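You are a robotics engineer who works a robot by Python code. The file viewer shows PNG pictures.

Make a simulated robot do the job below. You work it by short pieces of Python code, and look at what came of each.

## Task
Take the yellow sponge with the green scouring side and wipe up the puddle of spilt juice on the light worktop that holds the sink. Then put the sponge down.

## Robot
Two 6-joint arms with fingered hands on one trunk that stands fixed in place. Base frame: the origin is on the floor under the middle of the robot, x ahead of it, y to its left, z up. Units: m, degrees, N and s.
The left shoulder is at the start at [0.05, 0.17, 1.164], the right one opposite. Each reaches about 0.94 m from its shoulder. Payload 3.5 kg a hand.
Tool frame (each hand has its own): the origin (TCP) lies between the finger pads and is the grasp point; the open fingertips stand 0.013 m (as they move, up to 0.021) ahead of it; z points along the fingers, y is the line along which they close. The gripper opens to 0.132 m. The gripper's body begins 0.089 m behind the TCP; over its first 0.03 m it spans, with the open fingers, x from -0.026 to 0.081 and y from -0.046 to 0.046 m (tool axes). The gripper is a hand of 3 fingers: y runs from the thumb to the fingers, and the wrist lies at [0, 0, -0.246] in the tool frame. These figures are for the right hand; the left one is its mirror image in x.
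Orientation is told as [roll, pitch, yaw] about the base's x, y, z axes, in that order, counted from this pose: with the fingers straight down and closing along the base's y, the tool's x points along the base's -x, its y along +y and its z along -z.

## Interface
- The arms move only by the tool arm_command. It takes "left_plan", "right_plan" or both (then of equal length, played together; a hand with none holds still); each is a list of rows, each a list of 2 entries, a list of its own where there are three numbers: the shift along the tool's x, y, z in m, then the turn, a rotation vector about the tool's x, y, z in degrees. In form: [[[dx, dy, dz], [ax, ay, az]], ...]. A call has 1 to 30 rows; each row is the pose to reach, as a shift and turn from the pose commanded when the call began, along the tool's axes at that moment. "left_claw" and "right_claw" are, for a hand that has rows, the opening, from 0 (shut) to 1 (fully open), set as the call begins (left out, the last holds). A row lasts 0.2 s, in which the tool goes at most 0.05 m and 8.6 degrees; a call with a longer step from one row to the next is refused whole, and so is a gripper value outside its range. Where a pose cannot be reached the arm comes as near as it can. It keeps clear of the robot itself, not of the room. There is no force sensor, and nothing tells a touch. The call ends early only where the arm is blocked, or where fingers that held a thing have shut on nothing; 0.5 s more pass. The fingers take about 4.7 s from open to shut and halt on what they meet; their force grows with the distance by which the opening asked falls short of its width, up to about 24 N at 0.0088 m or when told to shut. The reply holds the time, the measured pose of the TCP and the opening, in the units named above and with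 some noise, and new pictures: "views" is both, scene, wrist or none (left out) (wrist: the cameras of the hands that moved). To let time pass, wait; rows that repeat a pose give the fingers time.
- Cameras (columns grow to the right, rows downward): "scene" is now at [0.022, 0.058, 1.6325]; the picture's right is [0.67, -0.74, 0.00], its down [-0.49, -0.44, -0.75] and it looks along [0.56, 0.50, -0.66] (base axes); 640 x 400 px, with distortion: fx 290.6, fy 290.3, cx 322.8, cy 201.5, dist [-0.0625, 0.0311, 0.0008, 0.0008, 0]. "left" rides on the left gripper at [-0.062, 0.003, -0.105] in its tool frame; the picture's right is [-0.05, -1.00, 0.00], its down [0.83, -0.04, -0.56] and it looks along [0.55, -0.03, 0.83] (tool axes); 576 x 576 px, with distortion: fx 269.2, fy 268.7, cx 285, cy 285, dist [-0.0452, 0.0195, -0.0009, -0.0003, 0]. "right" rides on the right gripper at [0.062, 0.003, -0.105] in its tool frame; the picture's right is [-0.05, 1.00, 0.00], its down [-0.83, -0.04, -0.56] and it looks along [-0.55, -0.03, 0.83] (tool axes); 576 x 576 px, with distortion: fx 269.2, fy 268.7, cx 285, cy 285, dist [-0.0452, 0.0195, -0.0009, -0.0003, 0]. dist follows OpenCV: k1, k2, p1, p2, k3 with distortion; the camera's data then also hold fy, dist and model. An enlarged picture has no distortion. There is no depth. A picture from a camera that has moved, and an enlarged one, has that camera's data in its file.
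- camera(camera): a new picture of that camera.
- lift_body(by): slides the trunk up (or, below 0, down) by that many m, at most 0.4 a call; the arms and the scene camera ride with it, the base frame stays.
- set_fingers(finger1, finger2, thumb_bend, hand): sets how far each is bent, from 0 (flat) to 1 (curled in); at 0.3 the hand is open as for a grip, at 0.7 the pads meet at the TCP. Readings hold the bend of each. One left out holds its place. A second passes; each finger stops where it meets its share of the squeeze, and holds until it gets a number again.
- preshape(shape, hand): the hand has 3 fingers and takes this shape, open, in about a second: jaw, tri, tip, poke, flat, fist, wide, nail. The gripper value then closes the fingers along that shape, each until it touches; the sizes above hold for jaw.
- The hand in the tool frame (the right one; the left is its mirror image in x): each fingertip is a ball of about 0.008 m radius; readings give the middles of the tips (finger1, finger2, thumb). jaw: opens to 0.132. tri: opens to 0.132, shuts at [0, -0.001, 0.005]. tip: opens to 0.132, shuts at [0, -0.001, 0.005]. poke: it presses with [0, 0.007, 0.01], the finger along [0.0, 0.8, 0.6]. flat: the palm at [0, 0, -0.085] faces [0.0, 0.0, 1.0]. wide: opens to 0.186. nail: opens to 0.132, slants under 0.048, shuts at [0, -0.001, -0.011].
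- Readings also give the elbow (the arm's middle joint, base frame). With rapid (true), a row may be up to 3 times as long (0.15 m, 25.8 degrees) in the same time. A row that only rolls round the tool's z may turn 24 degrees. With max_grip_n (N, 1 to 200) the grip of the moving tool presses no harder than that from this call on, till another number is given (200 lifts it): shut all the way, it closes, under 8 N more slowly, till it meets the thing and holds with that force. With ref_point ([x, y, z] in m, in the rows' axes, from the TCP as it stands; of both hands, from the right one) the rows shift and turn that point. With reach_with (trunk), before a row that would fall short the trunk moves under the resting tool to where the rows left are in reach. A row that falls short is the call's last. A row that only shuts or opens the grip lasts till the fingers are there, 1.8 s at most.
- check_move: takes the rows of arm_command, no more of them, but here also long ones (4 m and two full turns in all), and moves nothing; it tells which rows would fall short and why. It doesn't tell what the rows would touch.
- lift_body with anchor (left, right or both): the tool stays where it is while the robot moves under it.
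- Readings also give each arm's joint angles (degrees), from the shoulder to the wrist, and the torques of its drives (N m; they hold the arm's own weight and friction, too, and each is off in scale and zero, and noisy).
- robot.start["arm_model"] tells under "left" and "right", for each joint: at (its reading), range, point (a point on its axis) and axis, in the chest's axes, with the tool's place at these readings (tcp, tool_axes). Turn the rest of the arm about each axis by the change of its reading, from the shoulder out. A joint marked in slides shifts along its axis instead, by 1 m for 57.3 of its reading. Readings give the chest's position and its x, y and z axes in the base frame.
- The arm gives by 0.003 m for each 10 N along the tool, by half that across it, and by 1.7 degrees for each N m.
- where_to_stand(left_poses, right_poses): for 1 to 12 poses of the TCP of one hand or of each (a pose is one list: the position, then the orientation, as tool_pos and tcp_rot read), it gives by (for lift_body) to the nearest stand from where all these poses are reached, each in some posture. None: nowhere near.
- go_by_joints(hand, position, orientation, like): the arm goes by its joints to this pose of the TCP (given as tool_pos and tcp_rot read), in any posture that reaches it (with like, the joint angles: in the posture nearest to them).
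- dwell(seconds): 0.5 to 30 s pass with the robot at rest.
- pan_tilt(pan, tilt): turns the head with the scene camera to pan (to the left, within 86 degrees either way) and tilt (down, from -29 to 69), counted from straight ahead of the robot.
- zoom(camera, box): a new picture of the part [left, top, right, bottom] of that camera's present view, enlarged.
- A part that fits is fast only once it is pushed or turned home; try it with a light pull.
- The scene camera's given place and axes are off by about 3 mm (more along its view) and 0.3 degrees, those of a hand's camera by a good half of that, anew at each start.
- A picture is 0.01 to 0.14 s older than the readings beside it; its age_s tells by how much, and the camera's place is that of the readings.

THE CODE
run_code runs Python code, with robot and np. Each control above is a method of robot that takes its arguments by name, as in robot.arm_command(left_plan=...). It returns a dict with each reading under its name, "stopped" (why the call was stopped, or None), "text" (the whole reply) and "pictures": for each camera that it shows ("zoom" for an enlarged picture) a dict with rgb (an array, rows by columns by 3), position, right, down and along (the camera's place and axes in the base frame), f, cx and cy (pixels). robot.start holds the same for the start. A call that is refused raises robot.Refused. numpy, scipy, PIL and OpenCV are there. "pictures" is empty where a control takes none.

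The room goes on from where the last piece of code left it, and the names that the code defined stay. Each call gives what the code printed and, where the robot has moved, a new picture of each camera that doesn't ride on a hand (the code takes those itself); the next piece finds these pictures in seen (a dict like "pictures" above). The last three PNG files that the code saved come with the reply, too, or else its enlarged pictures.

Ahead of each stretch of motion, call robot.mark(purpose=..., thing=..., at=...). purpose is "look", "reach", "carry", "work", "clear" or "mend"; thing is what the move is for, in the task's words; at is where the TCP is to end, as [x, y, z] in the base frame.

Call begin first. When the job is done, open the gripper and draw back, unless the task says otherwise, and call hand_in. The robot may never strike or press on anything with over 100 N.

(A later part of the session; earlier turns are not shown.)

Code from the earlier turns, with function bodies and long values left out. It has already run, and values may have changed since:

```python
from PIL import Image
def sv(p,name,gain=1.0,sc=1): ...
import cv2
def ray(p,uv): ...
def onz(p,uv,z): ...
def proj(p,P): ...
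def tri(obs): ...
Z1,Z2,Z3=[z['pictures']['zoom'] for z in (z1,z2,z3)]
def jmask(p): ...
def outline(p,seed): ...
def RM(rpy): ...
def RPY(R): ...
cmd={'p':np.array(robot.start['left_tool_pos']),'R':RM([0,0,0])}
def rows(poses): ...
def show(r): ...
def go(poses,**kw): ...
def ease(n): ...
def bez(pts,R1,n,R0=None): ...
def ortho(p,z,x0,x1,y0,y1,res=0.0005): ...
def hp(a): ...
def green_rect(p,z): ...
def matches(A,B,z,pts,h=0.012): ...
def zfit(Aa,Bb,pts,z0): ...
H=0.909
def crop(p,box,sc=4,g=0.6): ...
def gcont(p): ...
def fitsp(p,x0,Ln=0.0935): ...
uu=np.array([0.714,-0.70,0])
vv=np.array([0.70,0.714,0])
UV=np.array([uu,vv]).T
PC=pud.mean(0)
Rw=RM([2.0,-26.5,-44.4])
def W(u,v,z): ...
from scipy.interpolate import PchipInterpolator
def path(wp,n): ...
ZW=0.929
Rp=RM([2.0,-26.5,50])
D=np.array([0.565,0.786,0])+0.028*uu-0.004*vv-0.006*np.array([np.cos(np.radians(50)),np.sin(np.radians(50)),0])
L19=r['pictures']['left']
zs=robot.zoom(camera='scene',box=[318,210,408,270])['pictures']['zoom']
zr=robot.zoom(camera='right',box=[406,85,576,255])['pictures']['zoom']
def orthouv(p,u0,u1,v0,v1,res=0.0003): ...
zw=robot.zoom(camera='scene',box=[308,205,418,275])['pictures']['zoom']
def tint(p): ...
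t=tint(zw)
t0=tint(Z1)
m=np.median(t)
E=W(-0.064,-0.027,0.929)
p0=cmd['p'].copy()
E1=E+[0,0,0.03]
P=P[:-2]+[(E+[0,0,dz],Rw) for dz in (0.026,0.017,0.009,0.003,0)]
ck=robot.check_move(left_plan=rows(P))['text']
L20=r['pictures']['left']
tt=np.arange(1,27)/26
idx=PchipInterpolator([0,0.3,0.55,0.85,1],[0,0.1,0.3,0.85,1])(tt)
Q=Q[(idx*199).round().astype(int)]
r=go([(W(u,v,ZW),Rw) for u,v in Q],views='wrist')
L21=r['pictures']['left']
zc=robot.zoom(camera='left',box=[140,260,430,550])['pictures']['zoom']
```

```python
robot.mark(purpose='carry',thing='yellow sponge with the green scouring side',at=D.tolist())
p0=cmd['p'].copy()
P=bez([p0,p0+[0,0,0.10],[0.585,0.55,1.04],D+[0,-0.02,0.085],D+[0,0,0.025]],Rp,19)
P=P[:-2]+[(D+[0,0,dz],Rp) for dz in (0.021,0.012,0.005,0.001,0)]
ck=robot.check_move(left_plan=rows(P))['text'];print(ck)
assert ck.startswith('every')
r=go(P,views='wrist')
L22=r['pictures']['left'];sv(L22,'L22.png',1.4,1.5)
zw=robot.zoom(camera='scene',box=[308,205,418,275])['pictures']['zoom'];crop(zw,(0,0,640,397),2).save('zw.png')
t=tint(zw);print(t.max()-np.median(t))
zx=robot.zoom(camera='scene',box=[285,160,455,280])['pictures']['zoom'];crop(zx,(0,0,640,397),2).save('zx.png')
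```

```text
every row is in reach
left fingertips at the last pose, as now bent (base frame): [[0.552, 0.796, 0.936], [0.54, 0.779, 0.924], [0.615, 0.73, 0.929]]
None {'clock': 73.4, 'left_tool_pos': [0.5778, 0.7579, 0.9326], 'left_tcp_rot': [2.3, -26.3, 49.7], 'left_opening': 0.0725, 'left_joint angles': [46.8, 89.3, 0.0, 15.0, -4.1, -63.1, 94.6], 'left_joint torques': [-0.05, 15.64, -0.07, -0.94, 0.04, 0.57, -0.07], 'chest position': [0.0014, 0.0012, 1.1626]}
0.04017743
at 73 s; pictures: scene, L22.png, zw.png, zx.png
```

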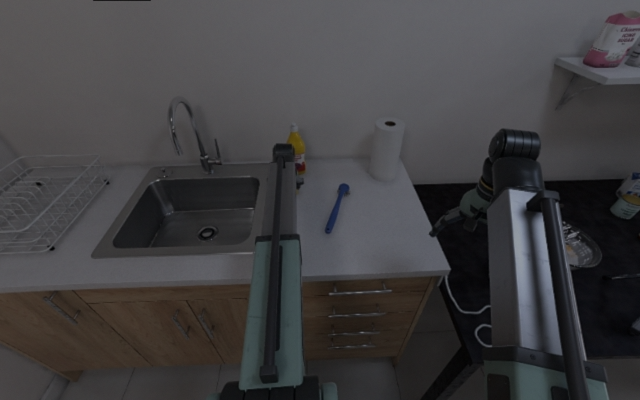

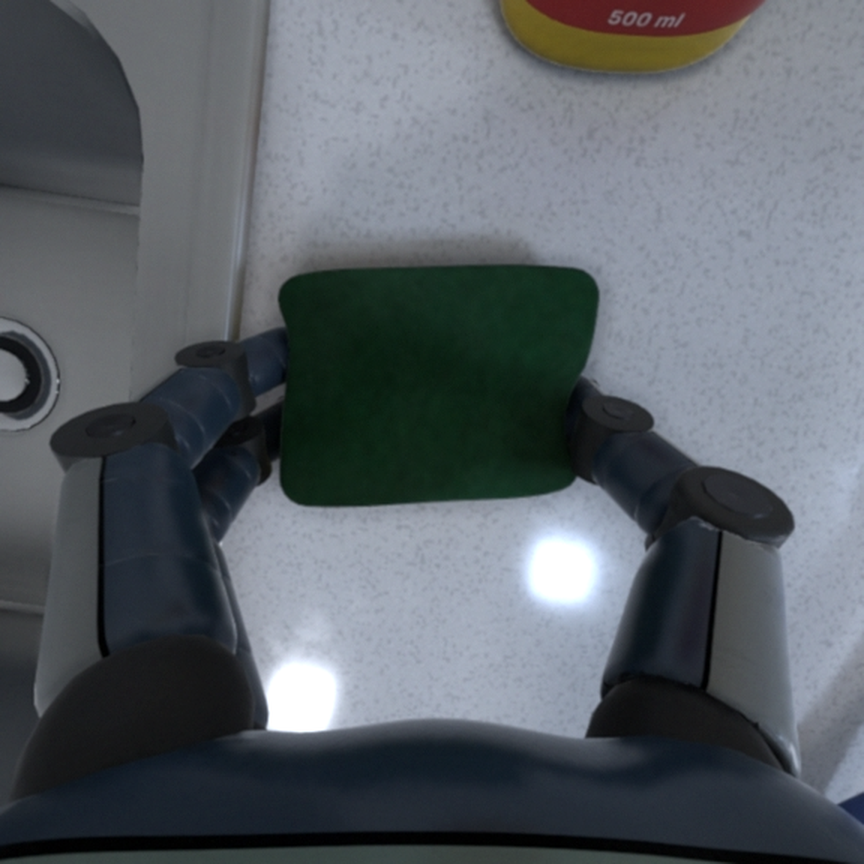

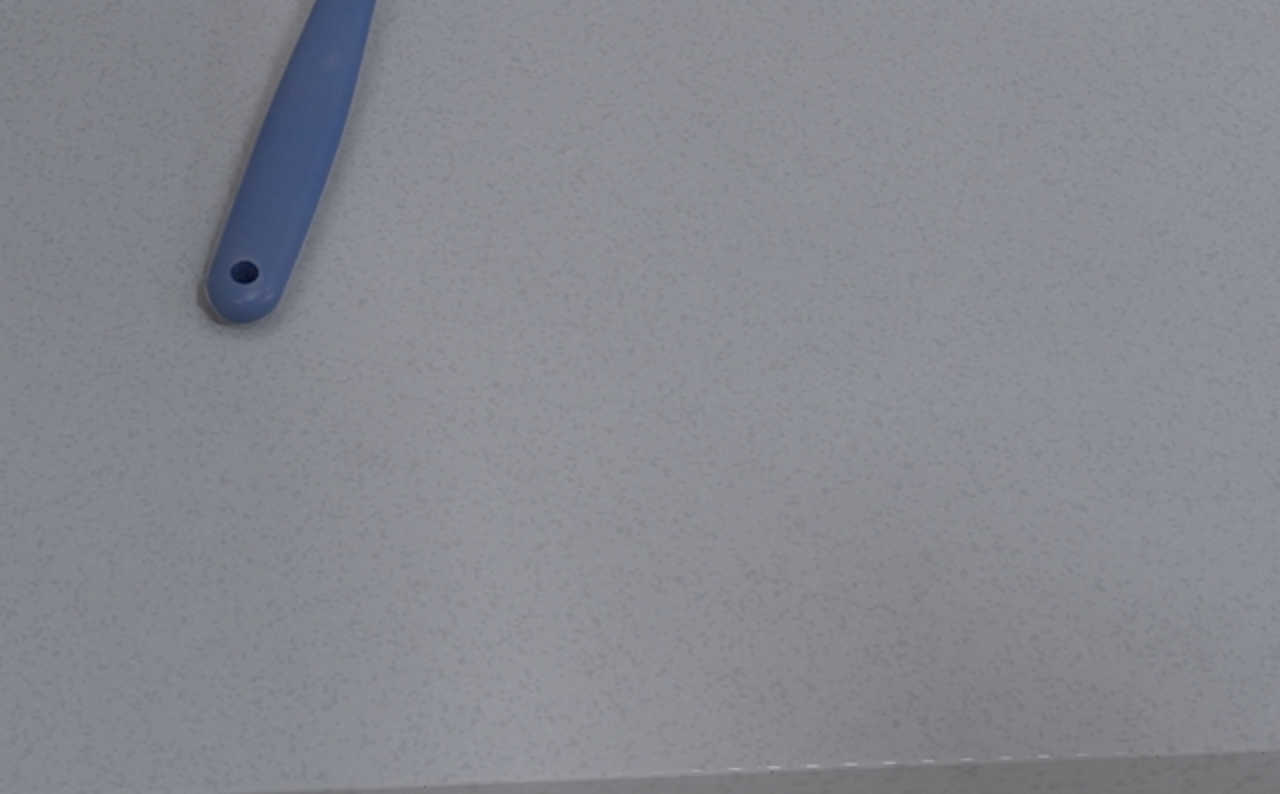

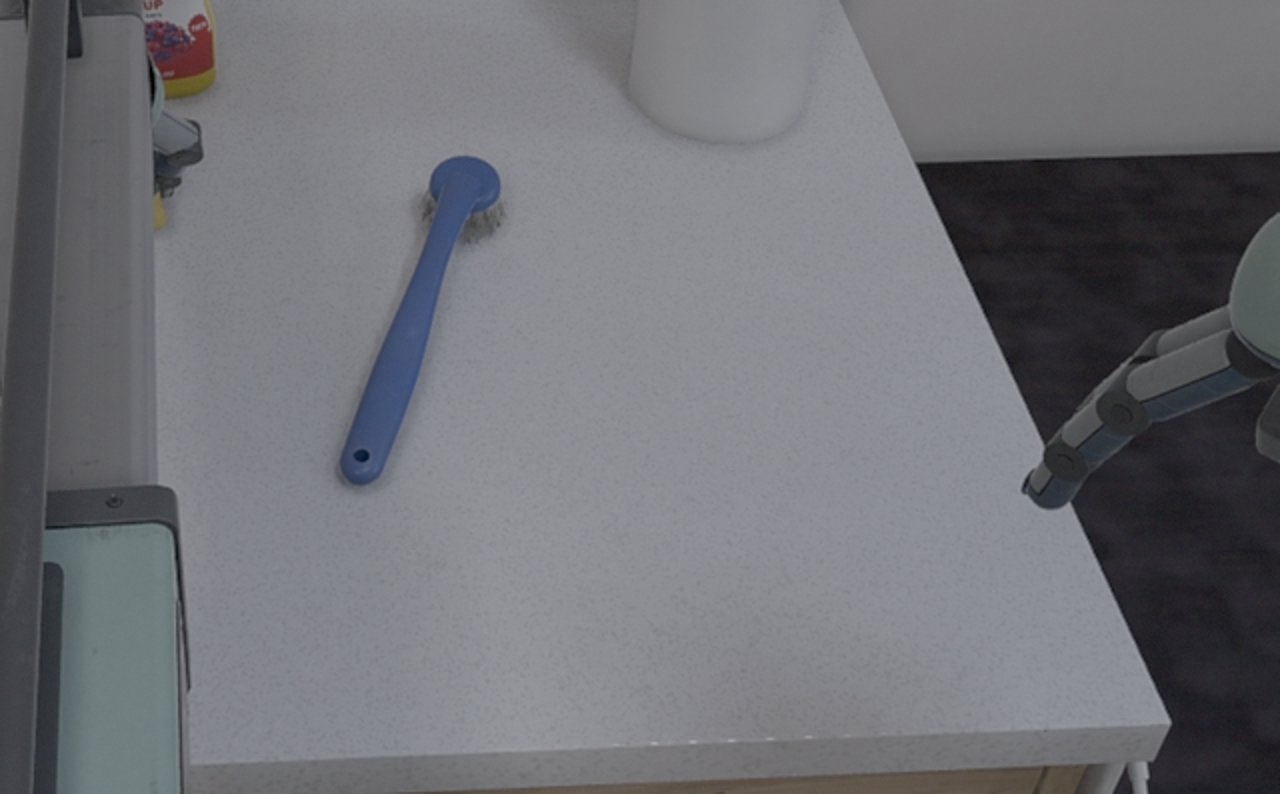

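```python
F=np.array([0.42,0.71,1.08])
robot.mark(purpose='clear',thing='yellow sponge with the green scouring side',at=F.tolist())
r=go([(D,Rp)],left_claw=0.85)
assert r['left_opening']>0.103
r=go(bez([D,D+[-0.015,-0.018,0.1],F],Rp,10),left_claw=1.0,views='wrist')
L23=r['pictures']['left'];sv(L23,'L23.png',1.3,1.5)
zf=robot.zoom(camera='scene',box=[240,120,440,290])['pictures']['zoom']
im=Image.new('RGB',(1280,1588));im.paste(crop(Z1,(0,0,640,397),2),(0,0));im.paste(crop(zf,(0,0,640,397),2),(0,794));im.save('final.png')
zg=robot.zoom(camera='scene',box=[250,160,320,215])['pictures']['zoom'];crop(zg,(0,0,640,397),2).save('zg.png')
```

```text
None {'clock': 74.9, 'left_tool_pos': [0.5778, 0.7582, 0.9324], 'left_tcp_rot': [2.3, -26.3, 49.7], 'left_opening': 0.1108, 'left_joint angles': [46.8, 89.3, 0.0, 15.0, -4.1, -63.1, 94.6], 'left_joint torques': [-0.8, 17.31, 0.12, -1.35, -0.03, 0.38, -0.03], 'chest position': [0.0014, 0.0013, 1.1626]}
None {'clock': 77.4, 'left_tool_pos': [0.4195, 0.7069, 1.0814], 'left_tcp_rot': [1.7, -26.4, 50.1], 'left_opening': 0.1314, 'left_joint angles': [55.7, 104.4, 0.0, 8.0, 0.8, -77.9, 84.8], 'left_joint torques': [-0.27, 13.57, -0.15, 4.95, 0.0, 0.4, -0.06], 'chest position': [0.0012, 0.0012, 1.1626]}
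at 77 s; pictures: scene, L23.png, final.png, zg.png
```

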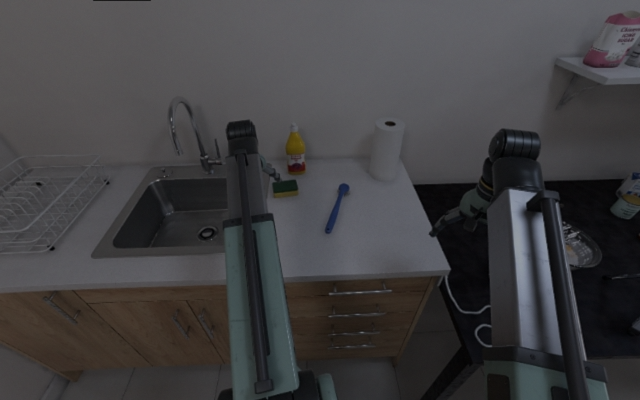

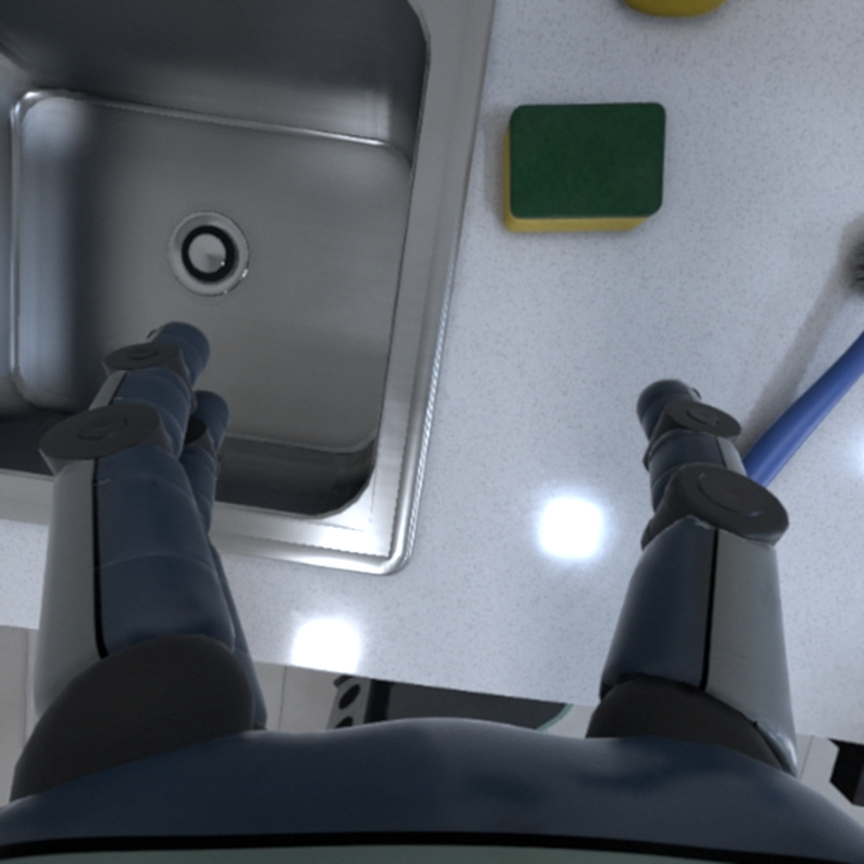

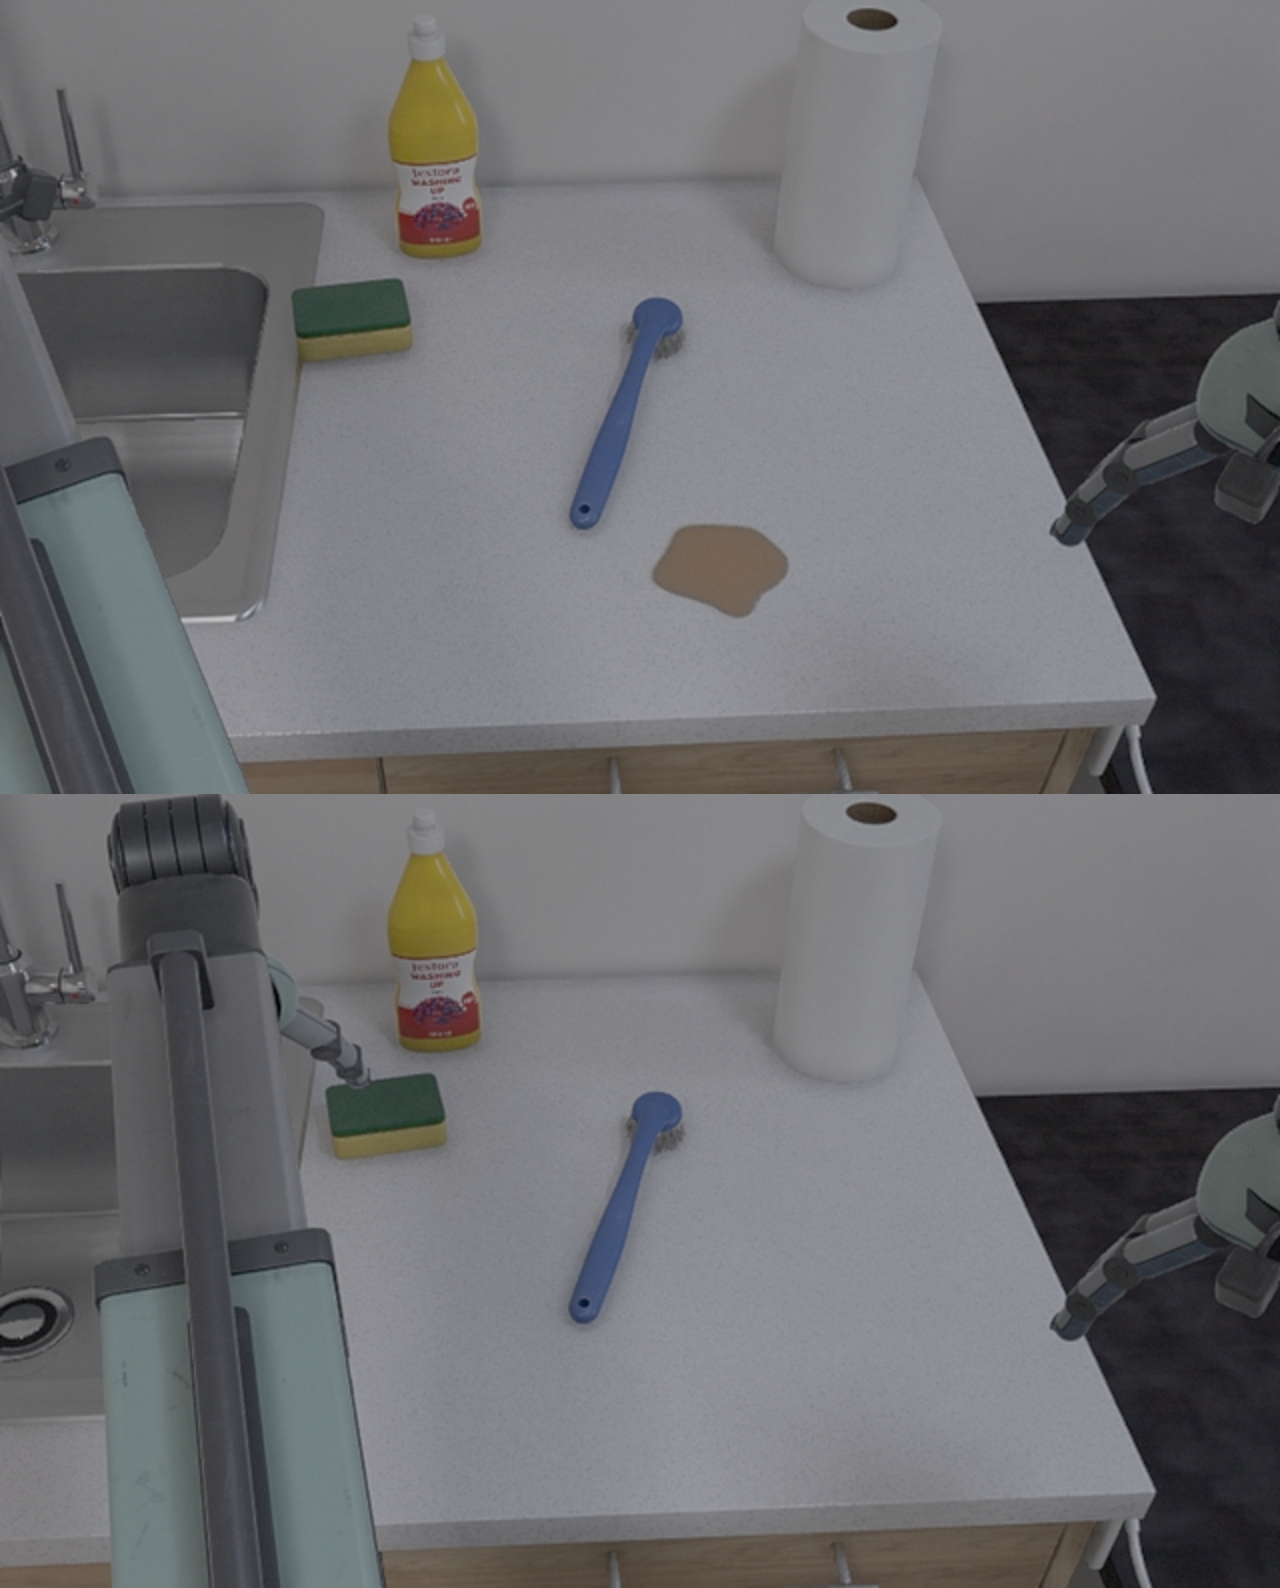

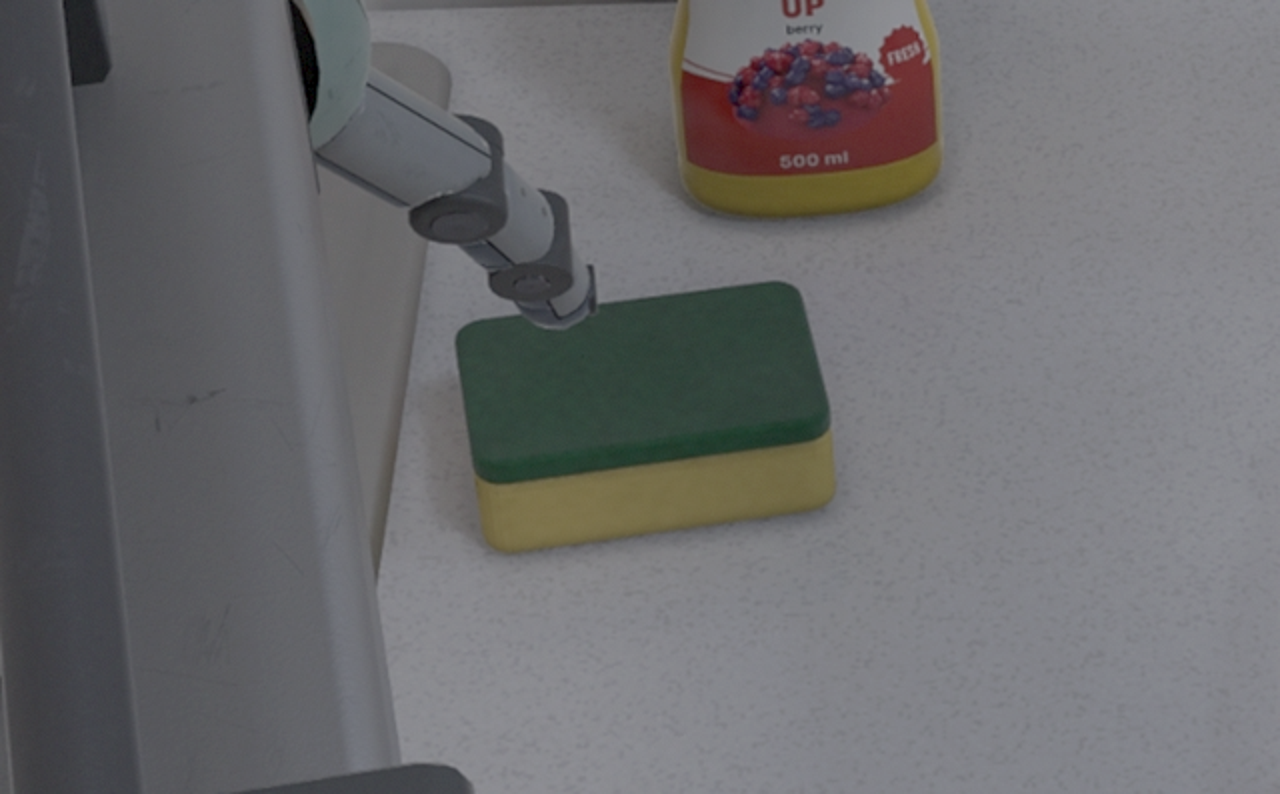

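Request:
hand_in()

```text
Handed in.
```

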